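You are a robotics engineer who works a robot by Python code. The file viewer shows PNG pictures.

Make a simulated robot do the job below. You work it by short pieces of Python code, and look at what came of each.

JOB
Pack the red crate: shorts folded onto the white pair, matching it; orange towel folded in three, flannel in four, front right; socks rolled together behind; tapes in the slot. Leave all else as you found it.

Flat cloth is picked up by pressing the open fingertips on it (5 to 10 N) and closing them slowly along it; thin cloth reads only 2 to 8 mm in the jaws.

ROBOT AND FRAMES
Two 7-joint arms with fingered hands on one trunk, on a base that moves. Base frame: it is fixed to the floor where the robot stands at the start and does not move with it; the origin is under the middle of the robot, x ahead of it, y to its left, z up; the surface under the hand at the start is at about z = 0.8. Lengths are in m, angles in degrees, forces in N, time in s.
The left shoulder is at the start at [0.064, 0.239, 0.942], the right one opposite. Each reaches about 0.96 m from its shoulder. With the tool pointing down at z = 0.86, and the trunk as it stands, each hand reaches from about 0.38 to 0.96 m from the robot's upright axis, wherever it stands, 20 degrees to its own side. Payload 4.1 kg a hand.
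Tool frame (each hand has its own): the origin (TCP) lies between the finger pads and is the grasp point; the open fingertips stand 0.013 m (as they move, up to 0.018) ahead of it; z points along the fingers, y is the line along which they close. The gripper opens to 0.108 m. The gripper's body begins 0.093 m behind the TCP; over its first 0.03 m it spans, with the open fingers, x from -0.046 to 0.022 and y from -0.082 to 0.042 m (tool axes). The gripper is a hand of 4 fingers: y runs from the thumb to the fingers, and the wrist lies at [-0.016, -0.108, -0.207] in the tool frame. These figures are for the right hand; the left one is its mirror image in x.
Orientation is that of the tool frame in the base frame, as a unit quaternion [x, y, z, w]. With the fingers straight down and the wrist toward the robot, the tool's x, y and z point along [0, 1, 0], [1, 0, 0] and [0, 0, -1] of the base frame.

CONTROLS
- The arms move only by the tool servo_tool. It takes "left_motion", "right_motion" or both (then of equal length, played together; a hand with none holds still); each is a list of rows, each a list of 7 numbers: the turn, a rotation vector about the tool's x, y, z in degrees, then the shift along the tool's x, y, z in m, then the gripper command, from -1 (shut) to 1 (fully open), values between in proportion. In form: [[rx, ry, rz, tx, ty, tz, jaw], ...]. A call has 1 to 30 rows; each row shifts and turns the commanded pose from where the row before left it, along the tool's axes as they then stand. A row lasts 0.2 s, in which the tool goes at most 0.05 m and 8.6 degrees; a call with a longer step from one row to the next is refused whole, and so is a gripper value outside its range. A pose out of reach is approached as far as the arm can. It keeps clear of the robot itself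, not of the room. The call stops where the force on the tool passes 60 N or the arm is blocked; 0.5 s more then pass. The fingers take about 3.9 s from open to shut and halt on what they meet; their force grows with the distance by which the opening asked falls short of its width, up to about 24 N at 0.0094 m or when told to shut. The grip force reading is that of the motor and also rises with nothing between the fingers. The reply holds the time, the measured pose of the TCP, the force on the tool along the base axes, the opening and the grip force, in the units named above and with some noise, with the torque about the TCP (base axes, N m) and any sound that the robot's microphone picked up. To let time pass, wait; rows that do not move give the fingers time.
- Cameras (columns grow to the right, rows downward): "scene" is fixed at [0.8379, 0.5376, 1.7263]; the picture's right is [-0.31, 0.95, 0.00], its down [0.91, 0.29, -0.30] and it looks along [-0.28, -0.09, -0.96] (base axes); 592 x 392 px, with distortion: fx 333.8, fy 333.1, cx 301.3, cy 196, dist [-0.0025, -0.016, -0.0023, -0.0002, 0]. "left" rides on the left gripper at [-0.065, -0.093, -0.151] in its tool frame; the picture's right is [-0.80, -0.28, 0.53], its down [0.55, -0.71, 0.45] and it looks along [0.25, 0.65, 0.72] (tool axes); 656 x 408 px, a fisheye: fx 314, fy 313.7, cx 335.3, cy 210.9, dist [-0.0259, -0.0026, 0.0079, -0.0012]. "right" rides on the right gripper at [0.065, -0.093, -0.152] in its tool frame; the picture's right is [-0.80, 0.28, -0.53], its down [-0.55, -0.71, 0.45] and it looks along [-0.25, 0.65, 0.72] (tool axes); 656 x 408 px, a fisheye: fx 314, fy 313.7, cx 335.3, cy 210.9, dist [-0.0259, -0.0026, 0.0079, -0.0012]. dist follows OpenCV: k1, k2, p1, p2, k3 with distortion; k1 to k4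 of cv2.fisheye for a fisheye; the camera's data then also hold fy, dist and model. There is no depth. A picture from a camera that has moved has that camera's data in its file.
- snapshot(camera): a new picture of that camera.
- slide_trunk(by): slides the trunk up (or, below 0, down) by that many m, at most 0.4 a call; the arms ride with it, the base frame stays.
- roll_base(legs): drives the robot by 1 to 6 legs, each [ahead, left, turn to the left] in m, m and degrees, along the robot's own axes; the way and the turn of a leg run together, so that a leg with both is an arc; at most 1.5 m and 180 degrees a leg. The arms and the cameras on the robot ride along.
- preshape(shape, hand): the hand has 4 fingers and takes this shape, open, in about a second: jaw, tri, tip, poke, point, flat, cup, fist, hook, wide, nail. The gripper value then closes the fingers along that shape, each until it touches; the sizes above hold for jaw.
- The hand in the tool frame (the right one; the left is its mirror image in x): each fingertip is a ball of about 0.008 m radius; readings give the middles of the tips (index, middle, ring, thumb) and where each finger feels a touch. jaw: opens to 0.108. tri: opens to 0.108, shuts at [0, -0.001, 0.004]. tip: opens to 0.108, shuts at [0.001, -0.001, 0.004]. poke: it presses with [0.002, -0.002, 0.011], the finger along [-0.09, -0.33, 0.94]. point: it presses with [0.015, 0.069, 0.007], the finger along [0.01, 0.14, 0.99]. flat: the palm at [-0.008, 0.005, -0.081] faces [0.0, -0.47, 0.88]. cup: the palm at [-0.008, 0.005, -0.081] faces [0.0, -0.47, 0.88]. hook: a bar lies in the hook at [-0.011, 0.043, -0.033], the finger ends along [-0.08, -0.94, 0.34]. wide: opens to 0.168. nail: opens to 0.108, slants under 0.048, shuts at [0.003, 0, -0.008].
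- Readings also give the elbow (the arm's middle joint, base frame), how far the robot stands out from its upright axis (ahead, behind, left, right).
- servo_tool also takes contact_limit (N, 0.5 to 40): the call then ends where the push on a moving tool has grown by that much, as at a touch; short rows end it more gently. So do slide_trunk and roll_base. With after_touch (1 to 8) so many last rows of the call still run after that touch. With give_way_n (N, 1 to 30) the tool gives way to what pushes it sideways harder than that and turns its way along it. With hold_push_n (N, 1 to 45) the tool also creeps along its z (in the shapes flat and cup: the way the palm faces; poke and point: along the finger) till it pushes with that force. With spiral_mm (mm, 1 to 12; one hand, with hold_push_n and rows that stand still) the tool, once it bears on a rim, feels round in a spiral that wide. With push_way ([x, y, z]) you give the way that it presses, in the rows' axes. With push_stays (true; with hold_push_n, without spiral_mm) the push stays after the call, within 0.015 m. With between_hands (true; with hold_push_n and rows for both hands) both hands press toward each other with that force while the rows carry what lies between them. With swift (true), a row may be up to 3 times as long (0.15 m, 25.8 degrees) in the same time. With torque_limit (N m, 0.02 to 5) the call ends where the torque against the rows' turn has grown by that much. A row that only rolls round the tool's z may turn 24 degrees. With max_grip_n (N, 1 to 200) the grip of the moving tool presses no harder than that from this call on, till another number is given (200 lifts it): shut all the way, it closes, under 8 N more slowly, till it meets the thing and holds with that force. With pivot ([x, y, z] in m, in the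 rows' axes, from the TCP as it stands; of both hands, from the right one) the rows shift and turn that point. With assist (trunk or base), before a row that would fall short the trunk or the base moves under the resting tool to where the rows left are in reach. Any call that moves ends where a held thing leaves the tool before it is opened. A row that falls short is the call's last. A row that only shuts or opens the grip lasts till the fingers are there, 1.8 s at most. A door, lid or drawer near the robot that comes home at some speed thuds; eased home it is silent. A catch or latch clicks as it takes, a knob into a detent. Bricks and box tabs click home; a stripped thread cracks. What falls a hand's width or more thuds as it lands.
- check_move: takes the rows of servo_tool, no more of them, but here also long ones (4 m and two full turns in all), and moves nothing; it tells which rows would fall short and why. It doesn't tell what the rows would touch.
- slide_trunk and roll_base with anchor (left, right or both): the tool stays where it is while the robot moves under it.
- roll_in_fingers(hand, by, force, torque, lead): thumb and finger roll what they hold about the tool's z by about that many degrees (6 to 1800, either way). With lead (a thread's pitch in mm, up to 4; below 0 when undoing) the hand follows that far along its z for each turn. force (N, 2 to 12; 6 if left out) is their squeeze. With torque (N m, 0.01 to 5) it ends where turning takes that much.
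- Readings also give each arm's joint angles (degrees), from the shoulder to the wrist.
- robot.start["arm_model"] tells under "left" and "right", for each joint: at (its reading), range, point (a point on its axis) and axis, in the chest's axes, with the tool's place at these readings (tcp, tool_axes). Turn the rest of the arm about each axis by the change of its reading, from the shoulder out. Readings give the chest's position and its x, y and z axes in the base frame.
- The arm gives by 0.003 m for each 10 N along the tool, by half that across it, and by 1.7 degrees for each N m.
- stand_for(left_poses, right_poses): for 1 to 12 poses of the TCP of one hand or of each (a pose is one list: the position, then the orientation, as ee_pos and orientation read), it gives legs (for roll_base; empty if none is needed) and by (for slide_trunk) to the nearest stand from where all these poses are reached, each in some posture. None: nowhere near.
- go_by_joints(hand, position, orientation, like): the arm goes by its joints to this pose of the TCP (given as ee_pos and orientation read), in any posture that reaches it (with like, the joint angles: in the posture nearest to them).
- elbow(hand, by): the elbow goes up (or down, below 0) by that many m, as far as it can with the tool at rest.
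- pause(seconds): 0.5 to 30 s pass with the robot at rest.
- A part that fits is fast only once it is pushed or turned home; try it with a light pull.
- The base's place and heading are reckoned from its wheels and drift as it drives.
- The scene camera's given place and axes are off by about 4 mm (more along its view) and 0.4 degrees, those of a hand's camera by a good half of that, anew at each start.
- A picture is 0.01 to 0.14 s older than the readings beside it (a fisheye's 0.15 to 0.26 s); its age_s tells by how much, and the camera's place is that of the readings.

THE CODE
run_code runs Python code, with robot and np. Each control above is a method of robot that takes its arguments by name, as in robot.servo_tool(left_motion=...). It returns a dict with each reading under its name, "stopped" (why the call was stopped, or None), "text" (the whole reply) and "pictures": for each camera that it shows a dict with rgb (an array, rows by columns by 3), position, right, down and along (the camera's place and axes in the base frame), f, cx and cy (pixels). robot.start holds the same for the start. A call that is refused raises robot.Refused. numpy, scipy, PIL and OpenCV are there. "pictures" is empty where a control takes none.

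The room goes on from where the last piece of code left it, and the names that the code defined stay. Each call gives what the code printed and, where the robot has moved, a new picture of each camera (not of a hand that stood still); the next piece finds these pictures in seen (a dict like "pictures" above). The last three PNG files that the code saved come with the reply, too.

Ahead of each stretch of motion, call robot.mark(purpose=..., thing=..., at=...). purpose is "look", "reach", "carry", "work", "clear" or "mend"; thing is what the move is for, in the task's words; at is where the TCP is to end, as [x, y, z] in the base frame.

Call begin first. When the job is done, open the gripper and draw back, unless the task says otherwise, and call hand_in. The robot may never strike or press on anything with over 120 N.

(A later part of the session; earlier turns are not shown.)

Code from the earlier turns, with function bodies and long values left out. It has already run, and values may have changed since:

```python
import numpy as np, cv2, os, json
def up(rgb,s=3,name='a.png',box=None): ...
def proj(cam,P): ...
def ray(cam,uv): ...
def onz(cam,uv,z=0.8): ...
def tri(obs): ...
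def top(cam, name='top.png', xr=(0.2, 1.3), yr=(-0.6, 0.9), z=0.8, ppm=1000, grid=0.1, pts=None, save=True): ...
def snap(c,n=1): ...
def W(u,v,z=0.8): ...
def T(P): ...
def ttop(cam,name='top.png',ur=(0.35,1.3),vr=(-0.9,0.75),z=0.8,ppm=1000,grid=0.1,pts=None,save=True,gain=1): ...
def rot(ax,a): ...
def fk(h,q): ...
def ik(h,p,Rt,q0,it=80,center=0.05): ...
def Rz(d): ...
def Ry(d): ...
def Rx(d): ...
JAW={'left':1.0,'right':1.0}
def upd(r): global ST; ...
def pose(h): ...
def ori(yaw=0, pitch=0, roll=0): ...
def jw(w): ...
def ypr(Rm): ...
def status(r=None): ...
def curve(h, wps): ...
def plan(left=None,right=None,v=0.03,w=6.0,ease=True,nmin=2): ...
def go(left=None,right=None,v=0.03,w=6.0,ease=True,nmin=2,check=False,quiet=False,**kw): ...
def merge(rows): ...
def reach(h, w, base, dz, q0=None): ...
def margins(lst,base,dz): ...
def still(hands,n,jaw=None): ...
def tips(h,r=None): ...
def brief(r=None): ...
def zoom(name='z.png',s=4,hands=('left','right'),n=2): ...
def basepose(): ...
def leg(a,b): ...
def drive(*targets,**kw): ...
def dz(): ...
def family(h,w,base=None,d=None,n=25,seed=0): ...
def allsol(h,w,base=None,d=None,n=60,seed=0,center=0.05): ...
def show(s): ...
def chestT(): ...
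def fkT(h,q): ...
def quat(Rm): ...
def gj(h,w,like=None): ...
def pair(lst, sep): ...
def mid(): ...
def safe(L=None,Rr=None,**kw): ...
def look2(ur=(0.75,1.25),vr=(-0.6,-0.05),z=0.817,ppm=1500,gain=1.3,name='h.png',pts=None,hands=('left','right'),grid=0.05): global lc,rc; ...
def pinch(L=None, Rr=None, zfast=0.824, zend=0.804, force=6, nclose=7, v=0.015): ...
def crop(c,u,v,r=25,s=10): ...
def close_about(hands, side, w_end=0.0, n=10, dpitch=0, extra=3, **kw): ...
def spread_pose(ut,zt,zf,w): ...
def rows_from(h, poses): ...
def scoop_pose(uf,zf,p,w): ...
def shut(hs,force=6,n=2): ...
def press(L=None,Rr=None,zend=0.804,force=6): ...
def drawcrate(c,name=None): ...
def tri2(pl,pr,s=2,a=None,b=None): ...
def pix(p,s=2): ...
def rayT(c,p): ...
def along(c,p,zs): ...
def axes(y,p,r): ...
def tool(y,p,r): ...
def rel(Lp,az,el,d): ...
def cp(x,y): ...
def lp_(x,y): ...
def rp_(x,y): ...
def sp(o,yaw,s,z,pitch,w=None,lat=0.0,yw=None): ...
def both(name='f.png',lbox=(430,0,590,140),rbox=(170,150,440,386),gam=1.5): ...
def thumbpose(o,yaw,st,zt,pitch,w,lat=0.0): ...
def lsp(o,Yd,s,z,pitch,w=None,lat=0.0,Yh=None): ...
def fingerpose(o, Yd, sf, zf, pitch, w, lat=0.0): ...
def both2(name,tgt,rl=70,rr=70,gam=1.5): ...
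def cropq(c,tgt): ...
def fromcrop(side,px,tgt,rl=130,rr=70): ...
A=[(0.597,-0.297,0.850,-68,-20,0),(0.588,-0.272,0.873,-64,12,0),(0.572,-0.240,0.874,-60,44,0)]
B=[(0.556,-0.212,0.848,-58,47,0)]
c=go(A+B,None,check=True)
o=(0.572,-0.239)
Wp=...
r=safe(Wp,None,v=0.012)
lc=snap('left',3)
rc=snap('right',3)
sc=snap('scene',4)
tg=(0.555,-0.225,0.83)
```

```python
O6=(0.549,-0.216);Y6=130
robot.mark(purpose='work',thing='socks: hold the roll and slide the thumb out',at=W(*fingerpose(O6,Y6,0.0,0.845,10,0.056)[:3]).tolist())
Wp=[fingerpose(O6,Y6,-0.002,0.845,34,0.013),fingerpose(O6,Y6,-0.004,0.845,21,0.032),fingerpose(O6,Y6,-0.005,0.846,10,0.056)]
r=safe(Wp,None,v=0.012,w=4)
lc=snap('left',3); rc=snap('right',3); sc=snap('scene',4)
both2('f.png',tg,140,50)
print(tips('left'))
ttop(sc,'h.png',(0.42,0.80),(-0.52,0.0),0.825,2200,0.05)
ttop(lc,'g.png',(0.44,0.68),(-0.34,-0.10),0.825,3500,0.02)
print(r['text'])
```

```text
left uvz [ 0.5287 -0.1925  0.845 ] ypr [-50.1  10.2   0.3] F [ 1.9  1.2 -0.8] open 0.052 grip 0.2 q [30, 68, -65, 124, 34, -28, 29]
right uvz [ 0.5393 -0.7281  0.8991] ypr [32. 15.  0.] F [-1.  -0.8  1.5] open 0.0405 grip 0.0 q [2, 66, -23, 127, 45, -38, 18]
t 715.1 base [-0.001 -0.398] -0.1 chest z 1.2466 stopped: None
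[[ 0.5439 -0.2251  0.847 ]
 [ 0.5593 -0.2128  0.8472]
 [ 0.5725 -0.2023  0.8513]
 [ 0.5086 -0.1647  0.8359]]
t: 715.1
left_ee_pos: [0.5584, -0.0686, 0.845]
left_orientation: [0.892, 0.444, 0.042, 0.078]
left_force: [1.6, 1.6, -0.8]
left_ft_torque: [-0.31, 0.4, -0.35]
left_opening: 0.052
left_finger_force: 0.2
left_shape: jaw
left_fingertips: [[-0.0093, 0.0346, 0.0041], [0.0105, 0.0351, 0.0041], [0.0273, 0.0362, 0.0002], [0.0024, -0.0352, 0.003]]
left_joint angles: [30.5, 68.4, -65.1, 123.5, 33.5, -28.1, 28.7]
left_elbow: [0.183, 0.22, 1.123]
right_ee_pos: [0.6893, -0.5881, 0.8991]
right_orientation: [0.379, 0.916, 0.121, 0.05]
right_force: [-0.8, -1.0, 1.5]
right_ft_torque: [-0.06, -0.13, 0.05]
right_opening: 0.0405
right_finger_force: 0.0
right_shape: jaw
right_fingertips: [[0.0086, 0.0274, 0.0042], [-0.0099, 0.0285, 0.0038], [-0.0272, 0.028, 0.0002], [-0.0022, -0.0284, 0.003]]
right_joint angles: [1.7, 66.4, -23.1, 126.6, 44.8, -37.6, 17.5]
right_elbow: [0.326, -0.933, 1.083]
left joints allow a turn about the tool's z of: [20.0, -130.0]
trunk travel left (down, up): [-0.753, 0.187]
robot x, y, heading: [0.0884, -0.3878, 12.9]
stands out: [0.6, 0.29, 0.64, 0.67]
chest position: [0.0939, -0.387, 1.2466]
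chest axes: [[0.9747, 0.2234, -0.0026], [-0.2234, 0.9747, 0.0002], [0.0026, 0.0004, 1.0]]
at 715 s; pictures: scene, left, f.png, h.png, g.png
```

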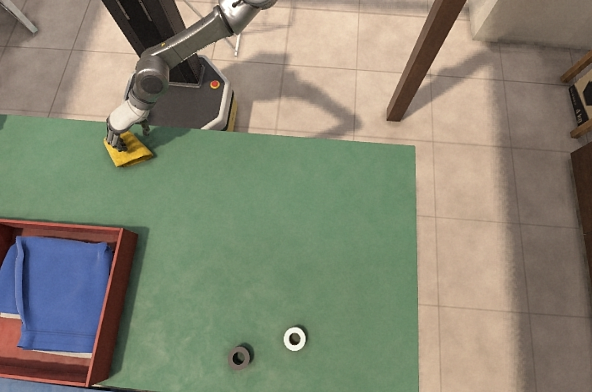

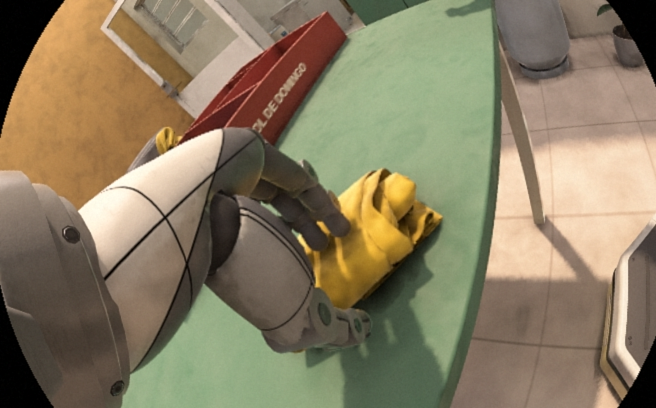

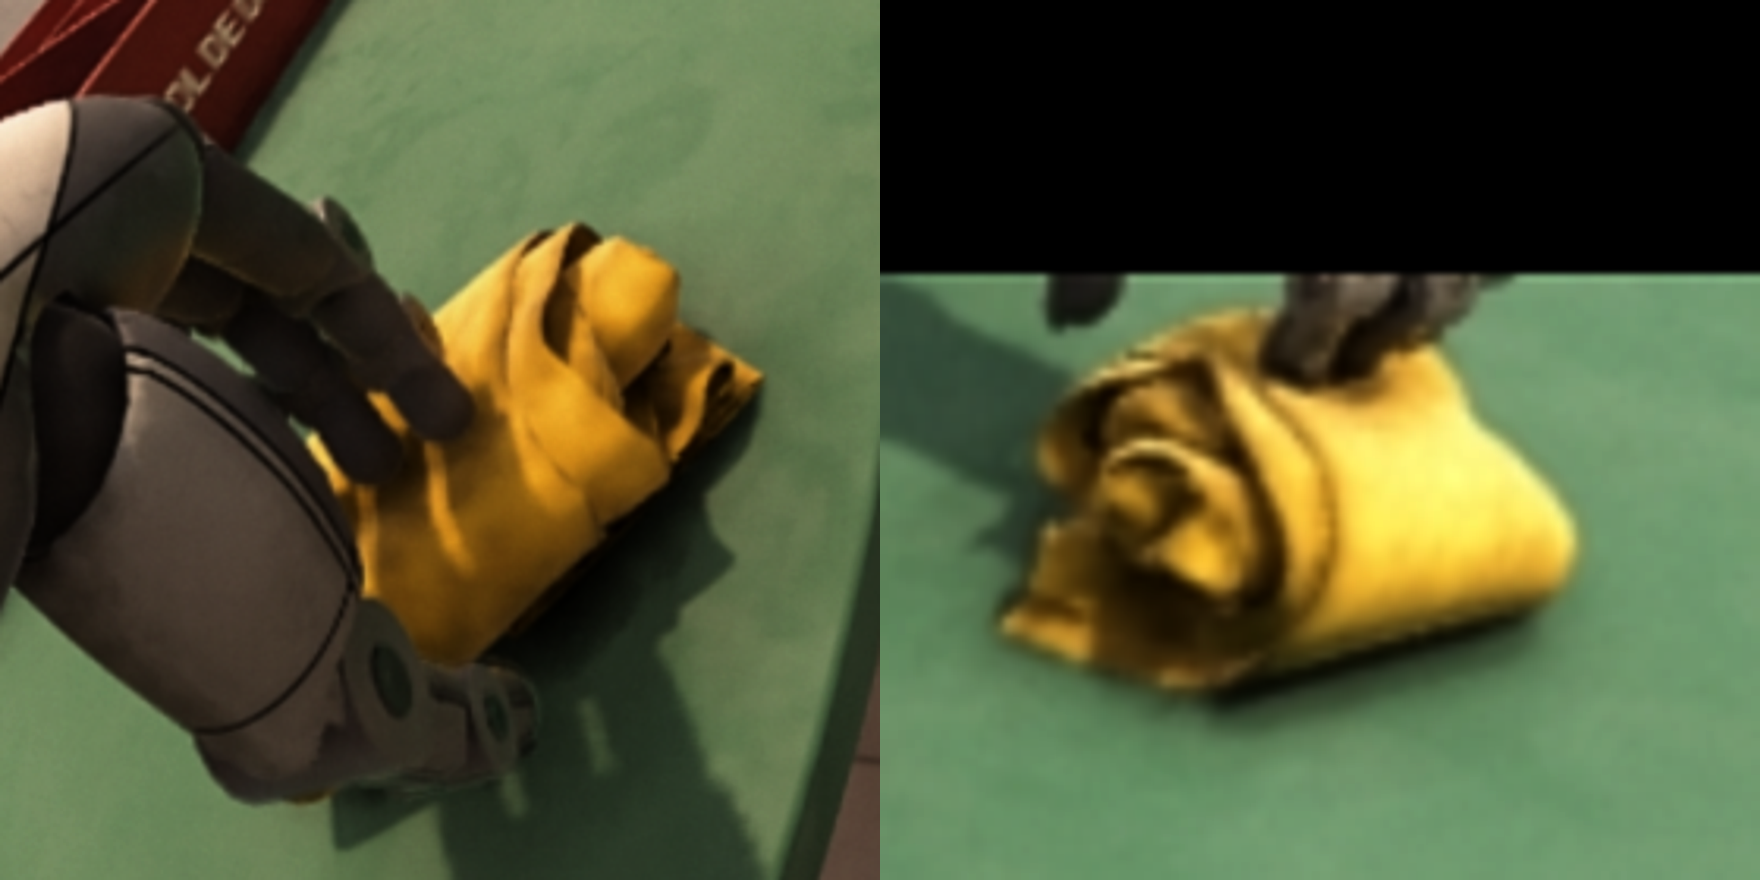

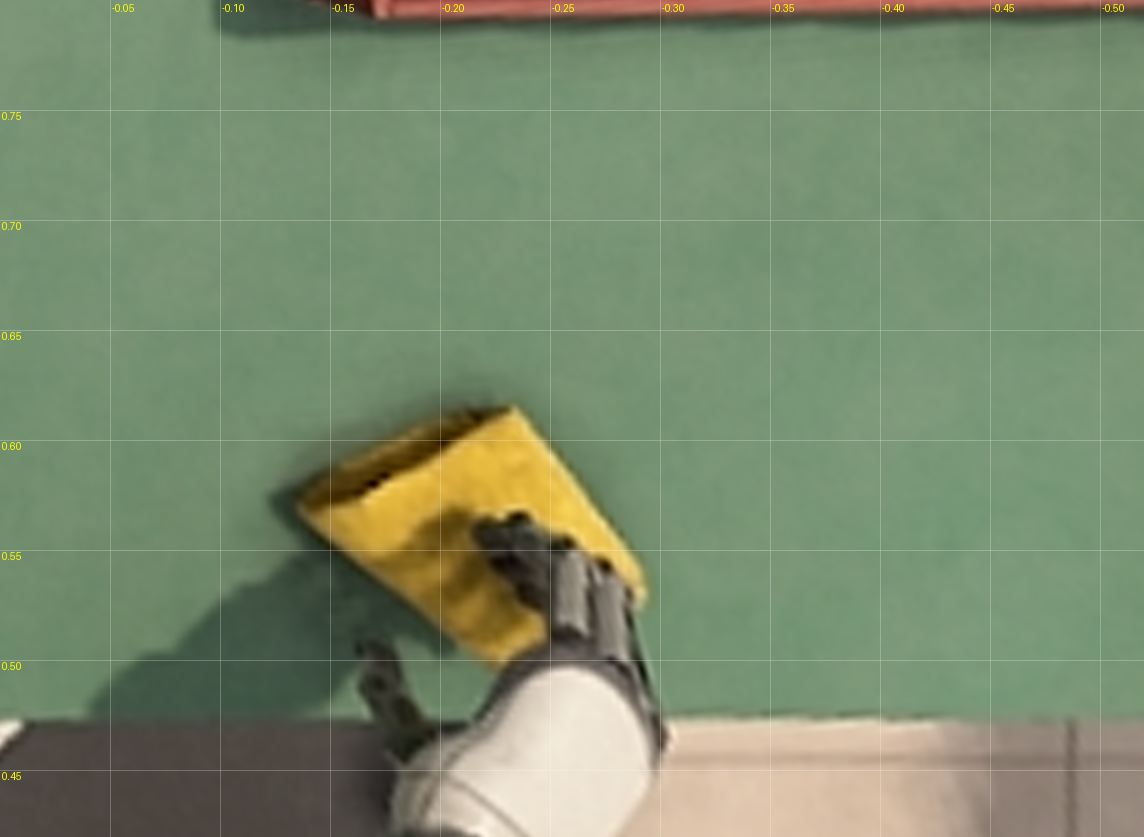

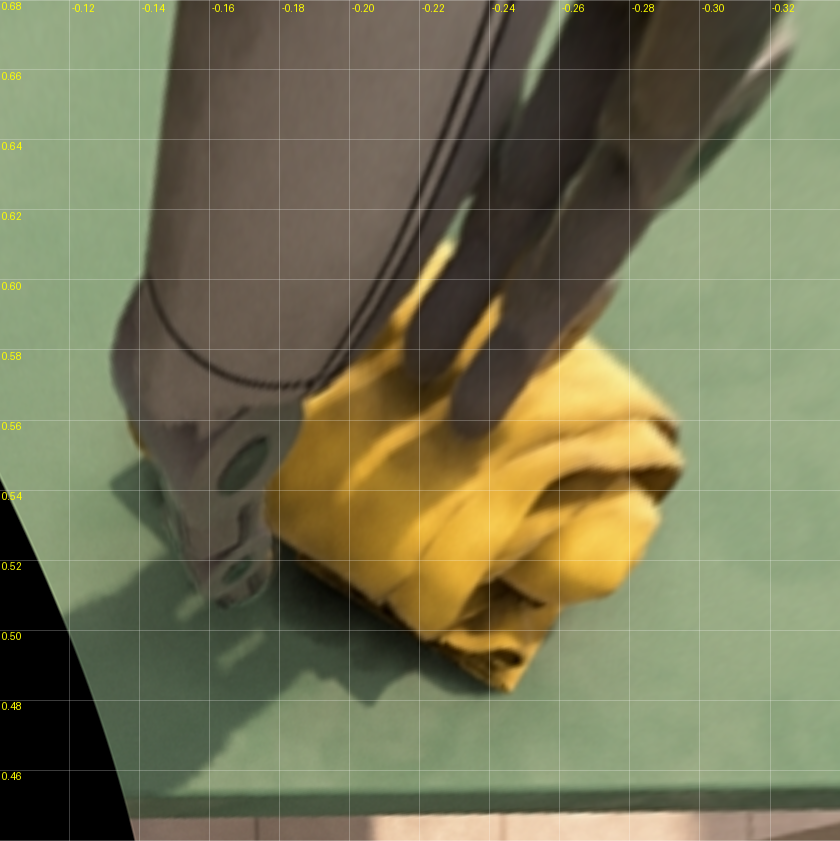

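```python
for b in ((0.25,-0.42,0),(0.30,-0.42,0),(0.25,-0.42,-20),(0.30,-0.42,-20),(0.30,-0.42,-35)):
    for tr in (0.3,0.2):
        print(b,tr,margins([('left',(1.10,-0.58,0.83,yw,p,0)) for yw,p in ((-90,0),(-70,0),(-45,0),(0,0),(0,10),(-90,10))],b,tr), margins([('right',(1.10,-0.728,0.83,0,p,0)) for p in (0,10)]+[('left',(1.10,-0.728,0.83,0,0,0))],b,tr))
```

```text
(0.25, -0.42, 0) 0.3 [-149, -139, -123, -95, -54, -147] [49, 57, -198]
(0.25, -0.42, 0) 0.2 [-118, -91, -70, -57, -20, -114] [62, 67, -247]
(0.3, -0.42, 0) 0.3 [-99, -65, -34, -30, 11, -89] [66, 66, -191]
(0.3, -0.42, 0) 0.2 [-72, -37, 22, 17, 23, -66] [59, 58, -170]
(0.25, -0.42, -20) 0.3 [-59, -22, 43, 41, 42, -52] [-90, -37, -85]
(0.25, -0.42, -20) 0.2 [-32, 37, 55, 48, 47, -25] [-40, 28, -51]
(0.3, -0.42, -20) 0.3 [18, 51, 54, 47, 46, 25] [21, 36, -34]
(0.3, -0.42, -20) 0.2 [46, 58, 61, 42, 39, 50] [39, 44, 24]
(0.3, -0.42, -35) 0.3 [60, 67, 60, 44, 41, 60] [-125, -55, 47]
(0.3, -0.42, -35) 0.2 [56, 58, 51, 40, 36, 59] [-72, -27, 40]
at 715 s; pictures: none, as the robot has not moved
```

```python
G=(0.5435,-0.230)
robot.mark(purpose='reach',thing='rolled socks',at=W(*G,0.818).tolist())
Wp=[(0.531,-0.200,0.861,-49,6,0,0.072),(0.5425,-0.228,0.862,-46,0,0,0.108),(G[0],G[1],0.818,-46,-2,0,0.108)]
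r=safe(Wp,None,v=0.012,w=4)
lc=snap('left',3); rc=snap('right',3)
tg=(0.548,-0.23,0.825)
both2('f.png',tg,150,50)
print(tips('left'))
print(along(lc,(540,222),[0.0,0.03]))
```

```text
left uvz [ 0.5439 -0.23    0.8175] ypr [-46.1  -1.9  -0.3] F [1.9 0.4 0.7] open 0.1081 grip 0.1 q [39, 58, -70, 120, 38, -46, 33]
right uvz [ 0.5395 -0.7283  0.899 ] ypr [32.  14.9 -0. ] F [-0.8 -0.5  1.3] open 0.0405 grip 0.1 q [2, 66, -23, 127, 45, -38, 18]
t 717.4 base [-0.001 -0.398] -0.1 chest z 1.2466 stopped: None
[[ 0.5789 -0.2789  0.8111]
 [ 0.5932 -0.2669  0.811 ]
 [ 0.6073 -0.2547  0.8162]
 [ 0.5066 -0.181   0.817 ]]
[[0.434, -0.635, 0.0], [0.434, -0.622, 0.03]]
at 717 s; pictures: scene, left, f.png
```

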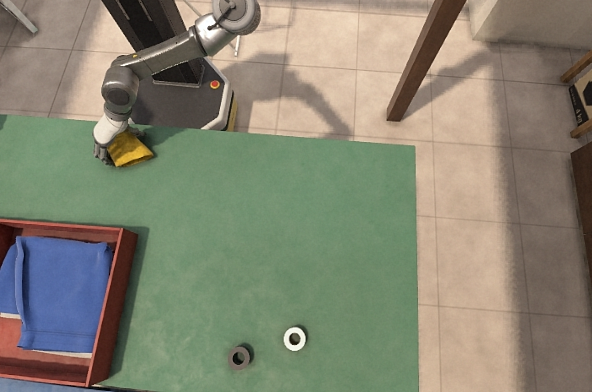

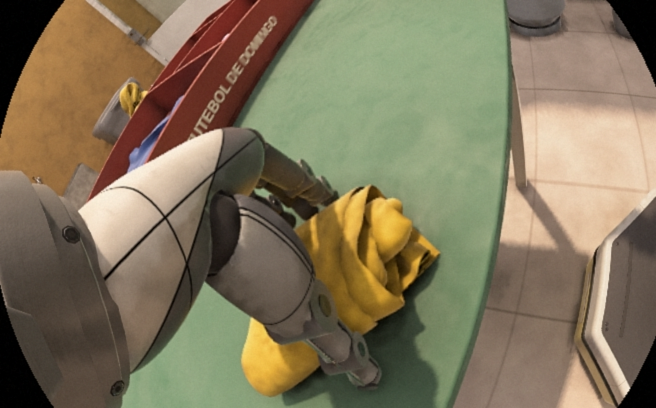

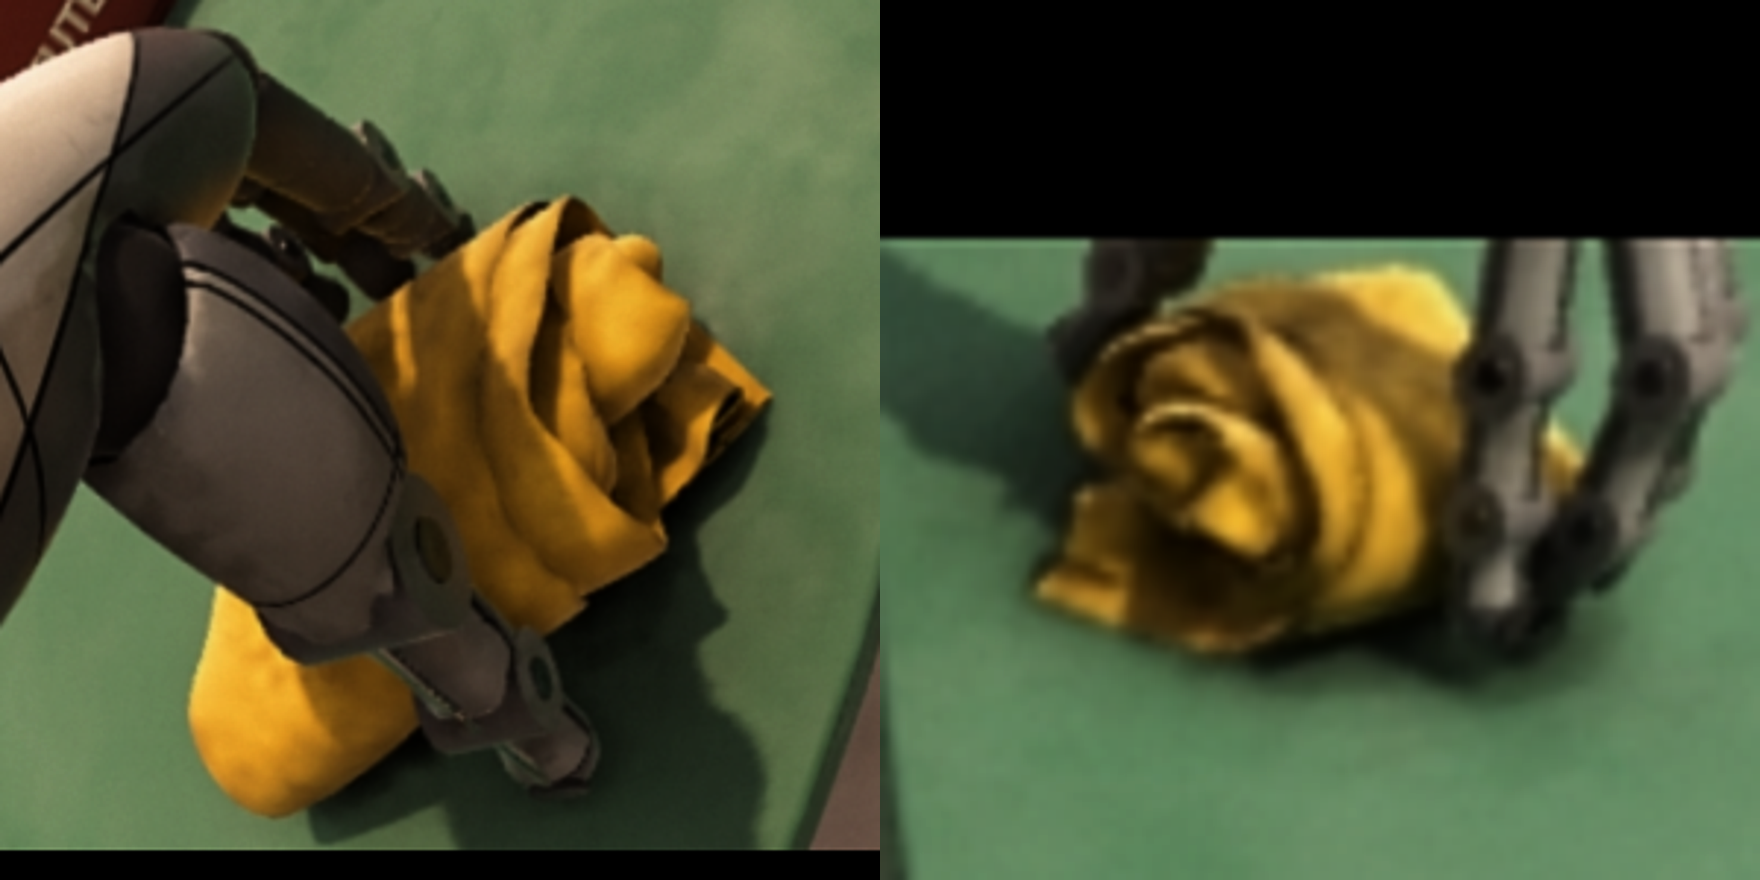

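```python
r=safe([(G[0],G[1],0.8175,-46,-2,0,0.05)],None,nmin=10)
lc=snap('left',3); rc=snap('right',3)
both2('f.png',tg,150,50)
print(tips('left')); print([l for l in r['text'].split('\n') if 'touch' in l or 'feel' in l])
```

```text
left uvz [ 0.5436 -0.23    0.8175] ypr [-46.1  -2.4  -0. ] F [ 1.  -0.5  0.9] open 0.0496 grip 0.0 q [40, 58, -70, 120, 38, -46, 33]
right uvz [ 0.5395 -0.7284  0.899 ] ypr [32. 15.  0.] F [-0.7 -0.4  1.4] open 0.0405 grip 0.1 q [2, 66, -23, 127, 45, -38, 18]
t 721.6 base [-0.001 -0.398] -0.1 chest z 1.2466 stopped: None
[[ 0.5609 -0.2598  0.8111]
 [ 0.5733 -0.247   0.8112]
 [ 0.5861 -0.2352  0.8163]
 [ 0.522  -0.2035  0.8154]]
[]
at 722 s; pictures: scene, left, f.png
```

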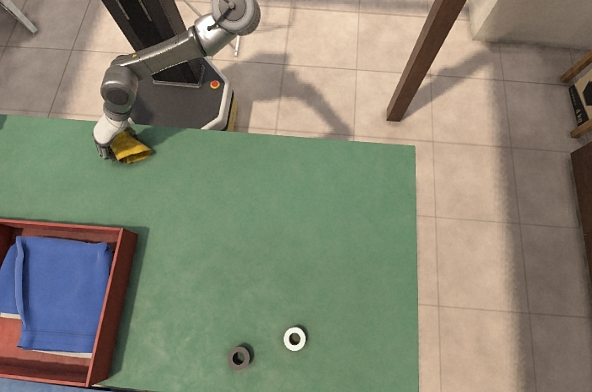

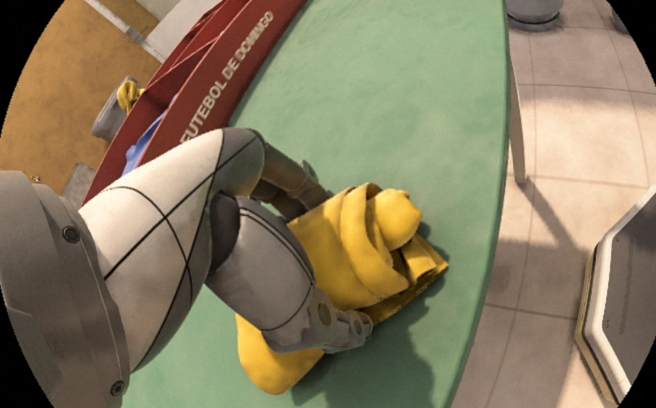

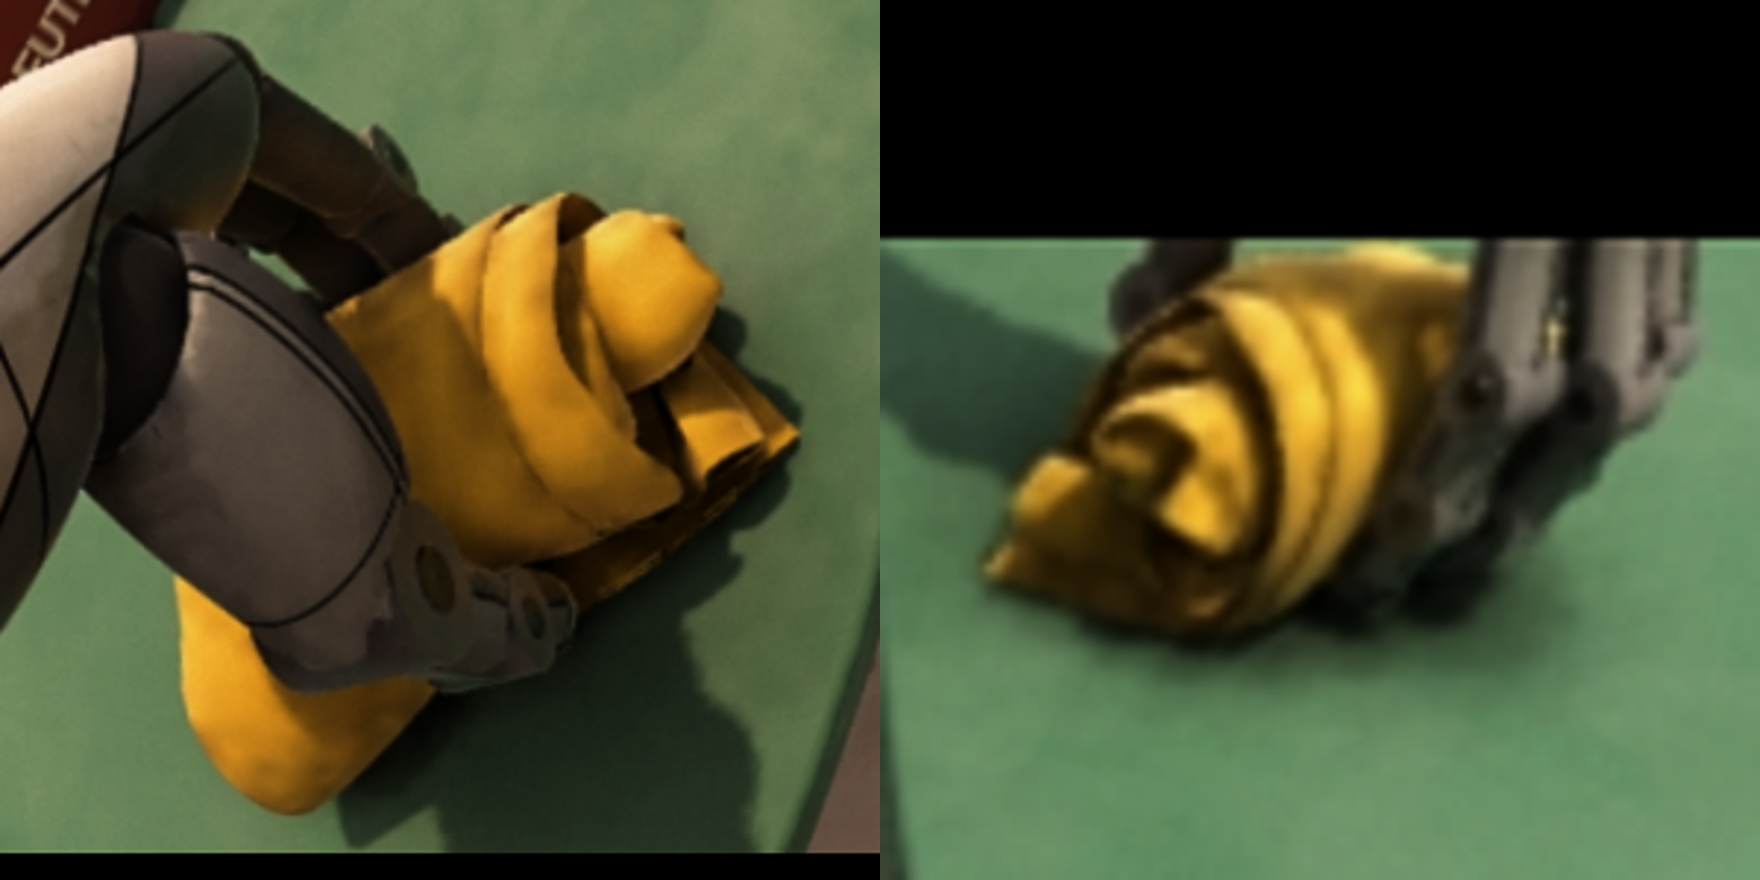

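```python
r=safe([(G[0]+0.002,G[1]-0.002,0.8175,-46,-2,0,0.026)],None,nmin=5)
lc=snap('left',3); rc=snap('right',3)
both2('f.png',tg,150,50)
print(tips('left')); print([l for l in r['text'].split('\n') if 'touch' in l or 'feel' in l])
```

```text
left uvz [ 0.5453 -0.2323  0.8179] ypr [-45.6  -1.6   0.1] F [ 1.6 -0.3  0.4] open 0.0228 grip 1.3 q [39, 58, -70, 120, 37, -46, 34]
right uvz [ 0.5395 -0.7284  0.899 ] ypr [32. 15.  0.] F [-1.2 -0.7  1.5] open 0.0405 grip 0.1 q [2, 66, -23, 127, 45, -38, 18]
t 723.5 base [-0.001 -0.398] -0.1 chest z 1.2466 stopped: None
[[ 0.5519 -0.2522  0.813 ]
 [ 0.5655 -0.2386  0.8135]
 [ 0.5744 -0.2243  0.8172]
 [ 0.5326 -0.2182  0.815 ]]
[]
at 724 s; pictures: scene, left, f.png
```

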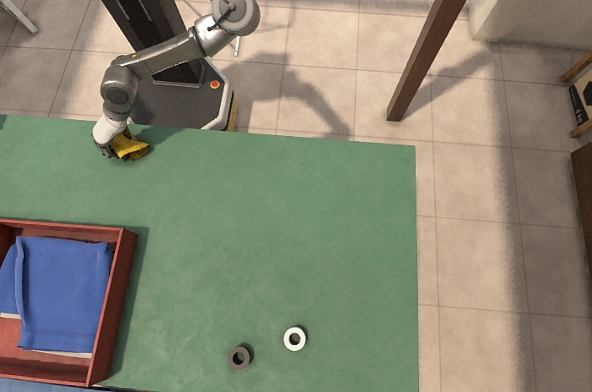

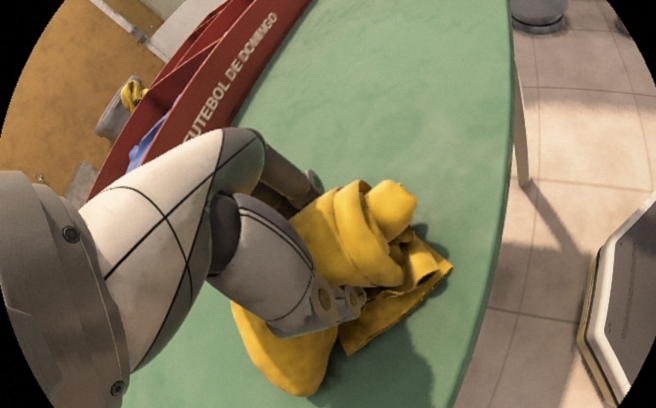

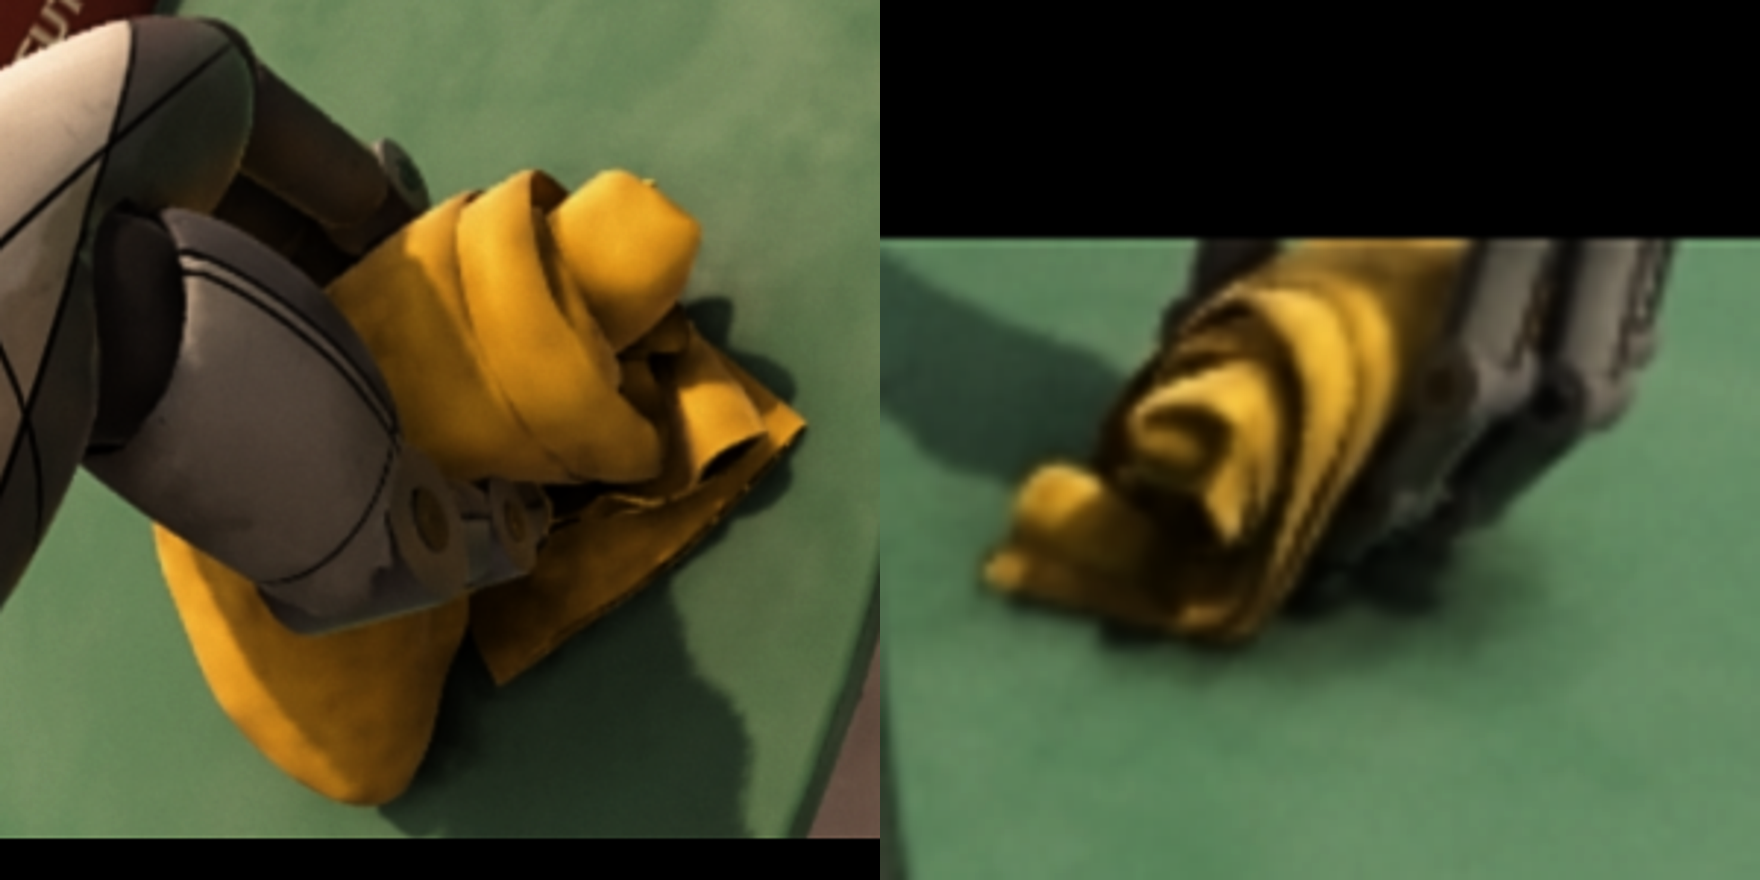

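```python
print('leg foot',along(lc,(527,185),[0.0]), along(lc,(523,185),[0.0]))
robot.mark(purpose='carry',thing='rolled socks to the back compartment',at=W(1.10,-0.59,0.83).tolist())
r=safe([(0.553,-0.228,0.845,-46,-2,0),(0.575,-0.212,0.885,-47,-1,0)],None,v=0.015)
lc=snap('left',3); sc=snap('scene',3); rc=snap('right',3)
up(lc['rgb'],2,'f.png'); up(rc['rgb'],2,'g.png')
```

```text
leg foot [[0.507, -0.765, 0.0]] [[0.521, -0.763, 0.0]]
left uvz [ 0.576  -0.2121  0.8843] ypr [-47.2  -1.3  -0.2] F [ 1.5  0.9 -0.6] open 0.0221 grip 0.3 q [47, 64, -68, 121, 51, -46, 28]
right uvz [ 0.5395 -0.7283  0.899 ] ypr [32.  14.9 -0. ] F [-1.2 -0.7  1.6] open 0.0405 grip 0.1 q [2, 66, -23, 127, 45, -38, 18]
t 725.6 base [-0.001 -0.398] -0.1 chest z 1.2466 stopped: None
at 726 s; pictures: scene, left, f.png, g.png
```

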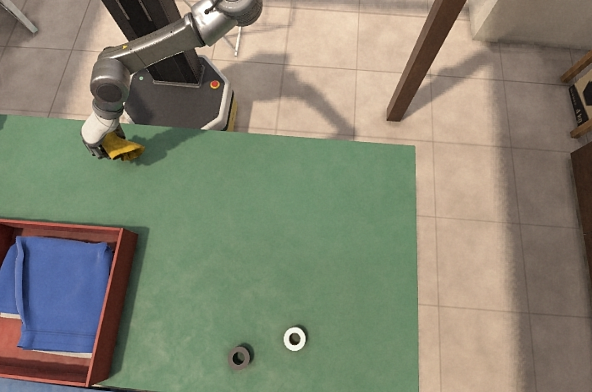

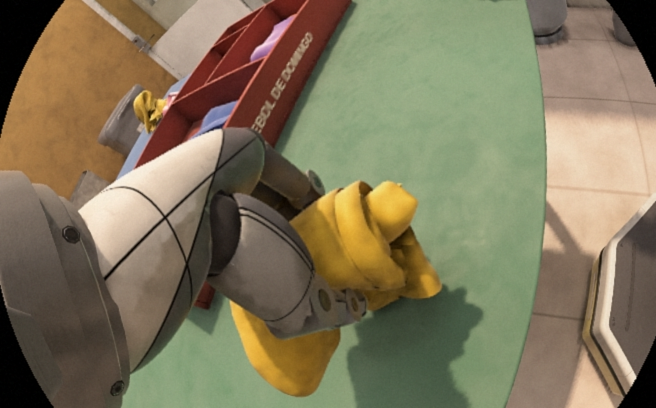

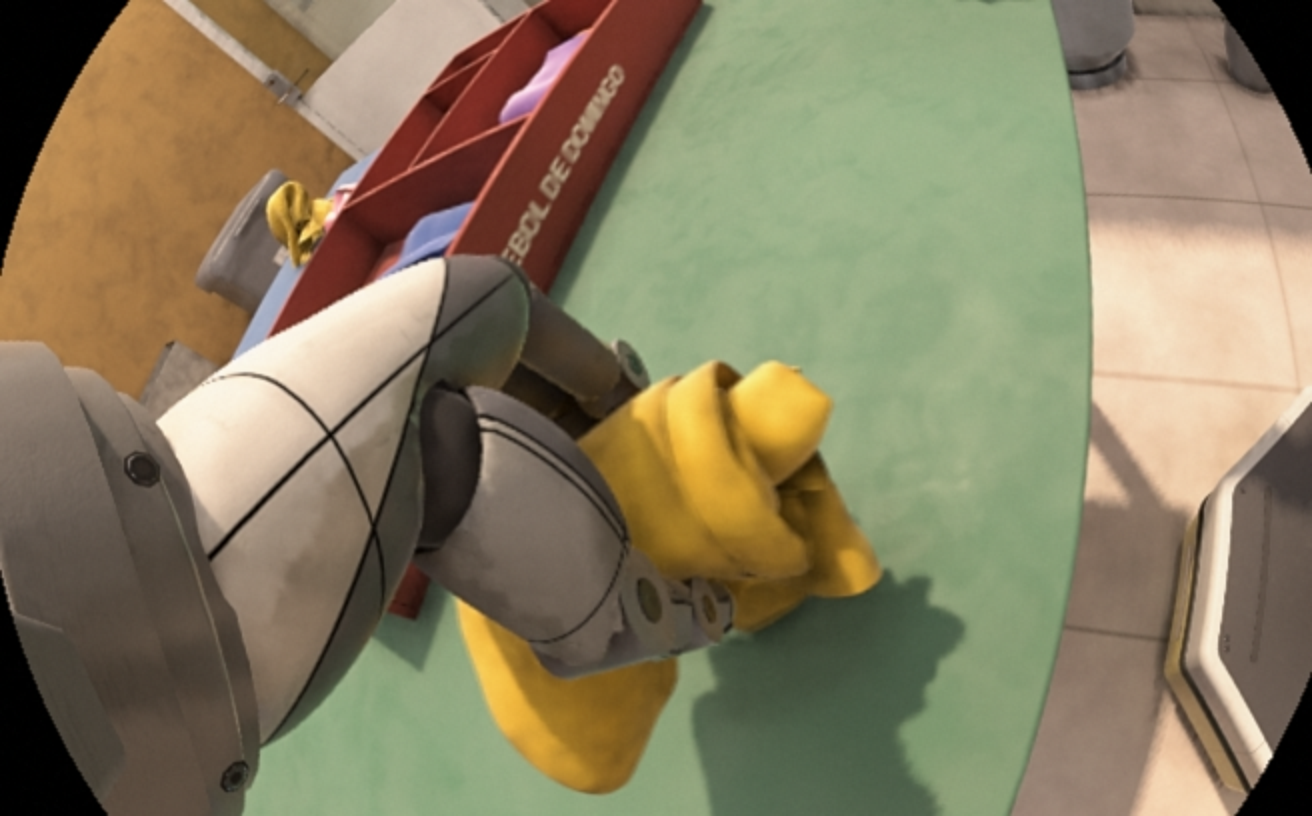

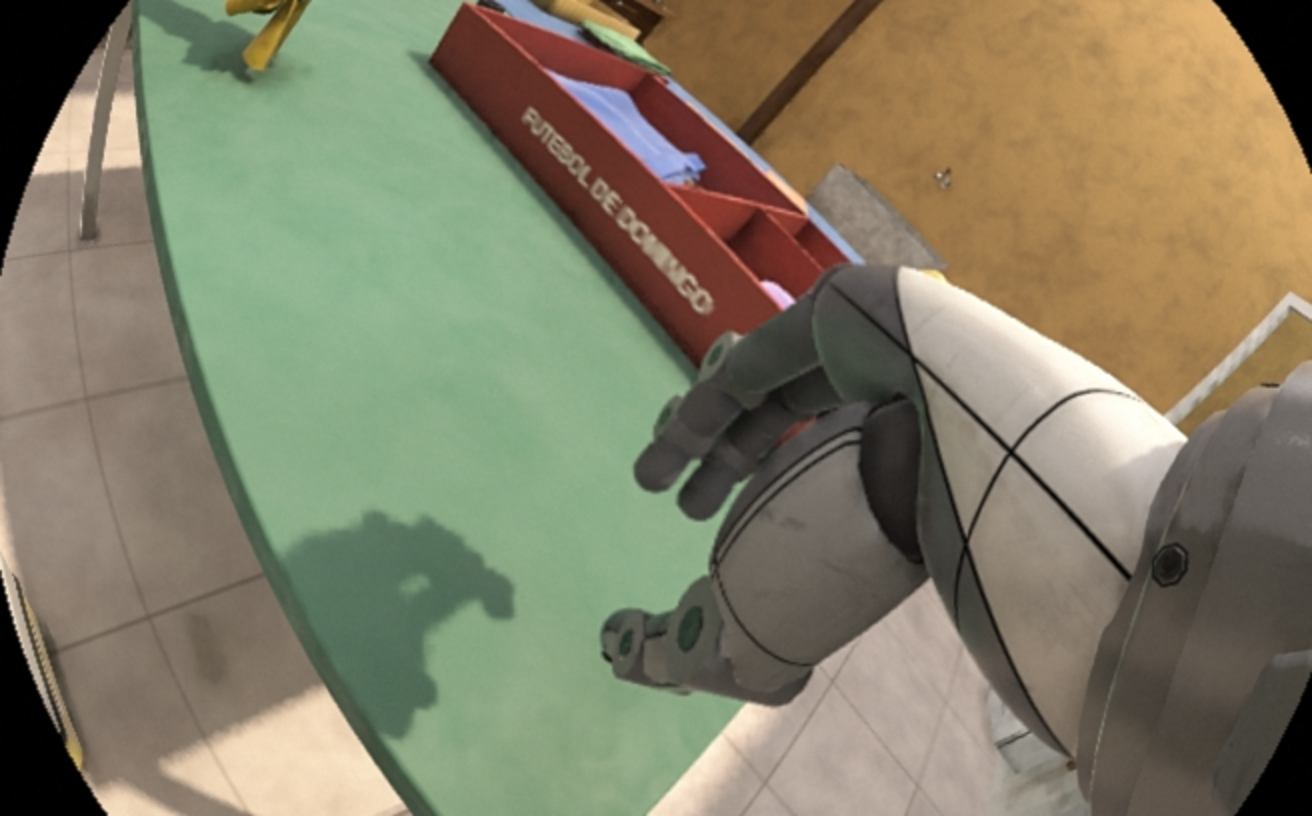

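```python
BT=(0.29,-0.41,-33)
print(margins([('left',(1.10,-0.53,0.985,-88,0,0)),('left',(1.10,-0.56,0.88,-88,-10,0)),('left',(1.10,-0.61,0.83,-88,0,0)),('left',(1.10,-0.61,0.83,-88,12,0)),('right',(0.88,-0.76,1.0,10,10,0))],BT,0.3))
def back(p,bt):
    a=np.radians(-bt[2]); d=np.array(p[:2])-np.array(bt[:2]); b=basepose()
    q=np.array([d[0]*np.cos(a)-d[1]*np.sin(a),d[0]*np.sin(a)+d[1]*np.cos(a)])
    c=np.radians(b[2]); q=np.array([q[0]*np.cos(c)-q[1]*np.sin(c),q[0]*np.sin(c)+q[1]*np.cos(c)])+np.array(b[:2])
    return (float(q[0]),float(q[1]),p[2],p[3]-bt[2]+float(b[2]))+tuple(p[4:])
Lp=back((1.095,-0.545,0.985,-88,0,0),BT); Rp=back((0.88,-0.76,1.0,8,10,0),BT)
print(np.round(Lp,3),np.round(Rp,3))
r=safe([(0.65,-0.15,0.95,-51,0,0),Lp],[(0.60,-0.56,0.965,36,12,0),Rp],v=0.03)
r=drive(BT)
lc=snap('left',3); rc=snap('right',3); sc=snap('scene',3)
up(lc['rgb'],2,'f.png'); up(rc['rgb'],2,'g.png')
```

```text
[52, 53, 49, 52, 40]
[  0.748  -0.074   0.985 -55.1     0.      0.   ] [ 0.684 -0.371  1.    40.9   10.     0.   ]
left uvz [ 0.7477 -0.0731  0.9858] ypr [-55.    0.2   0.3] F [ 2.   0.1 -0.9] open 0.0218 grip 0.6 q [65, 62, -61, 80, 103, -55, -30]
right uvz [ 0.6854 -0.3719  1.0011] ypr [40.7 10.2  0.1] F [ 0.6 -1.6  2.1] open 0.0405 grip 0.1 q [52, 27, -47, 105, 38, -70, 30]
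t 731.6 base [-0.001 -0.398] -0.1 chest z 1.2454 stopped: None
left uvz [ 1.0951 -0.5472  0.986 ] ypr [-88.2   0.3   0.3] F [ 2.3  0.2 -1.6] open 0.0218 grip 1.0 q [65, 62, -61, 81, 103, -55, -30]
right uvz [ 0.8792 -0.764   1.0015] ypr [ 7.6 10.2  0.1] F [-1.3 -1.6  2. ] open 0.0405 grip 0.1 q [52, 27, -47, 105, 38, -70, 30]
t 734.7 base [ 0.293 -0.411] -33.3 chest z 1.2454 stopped: None
at 735 s; pictures: scene, right, left, f.png, g.png
```

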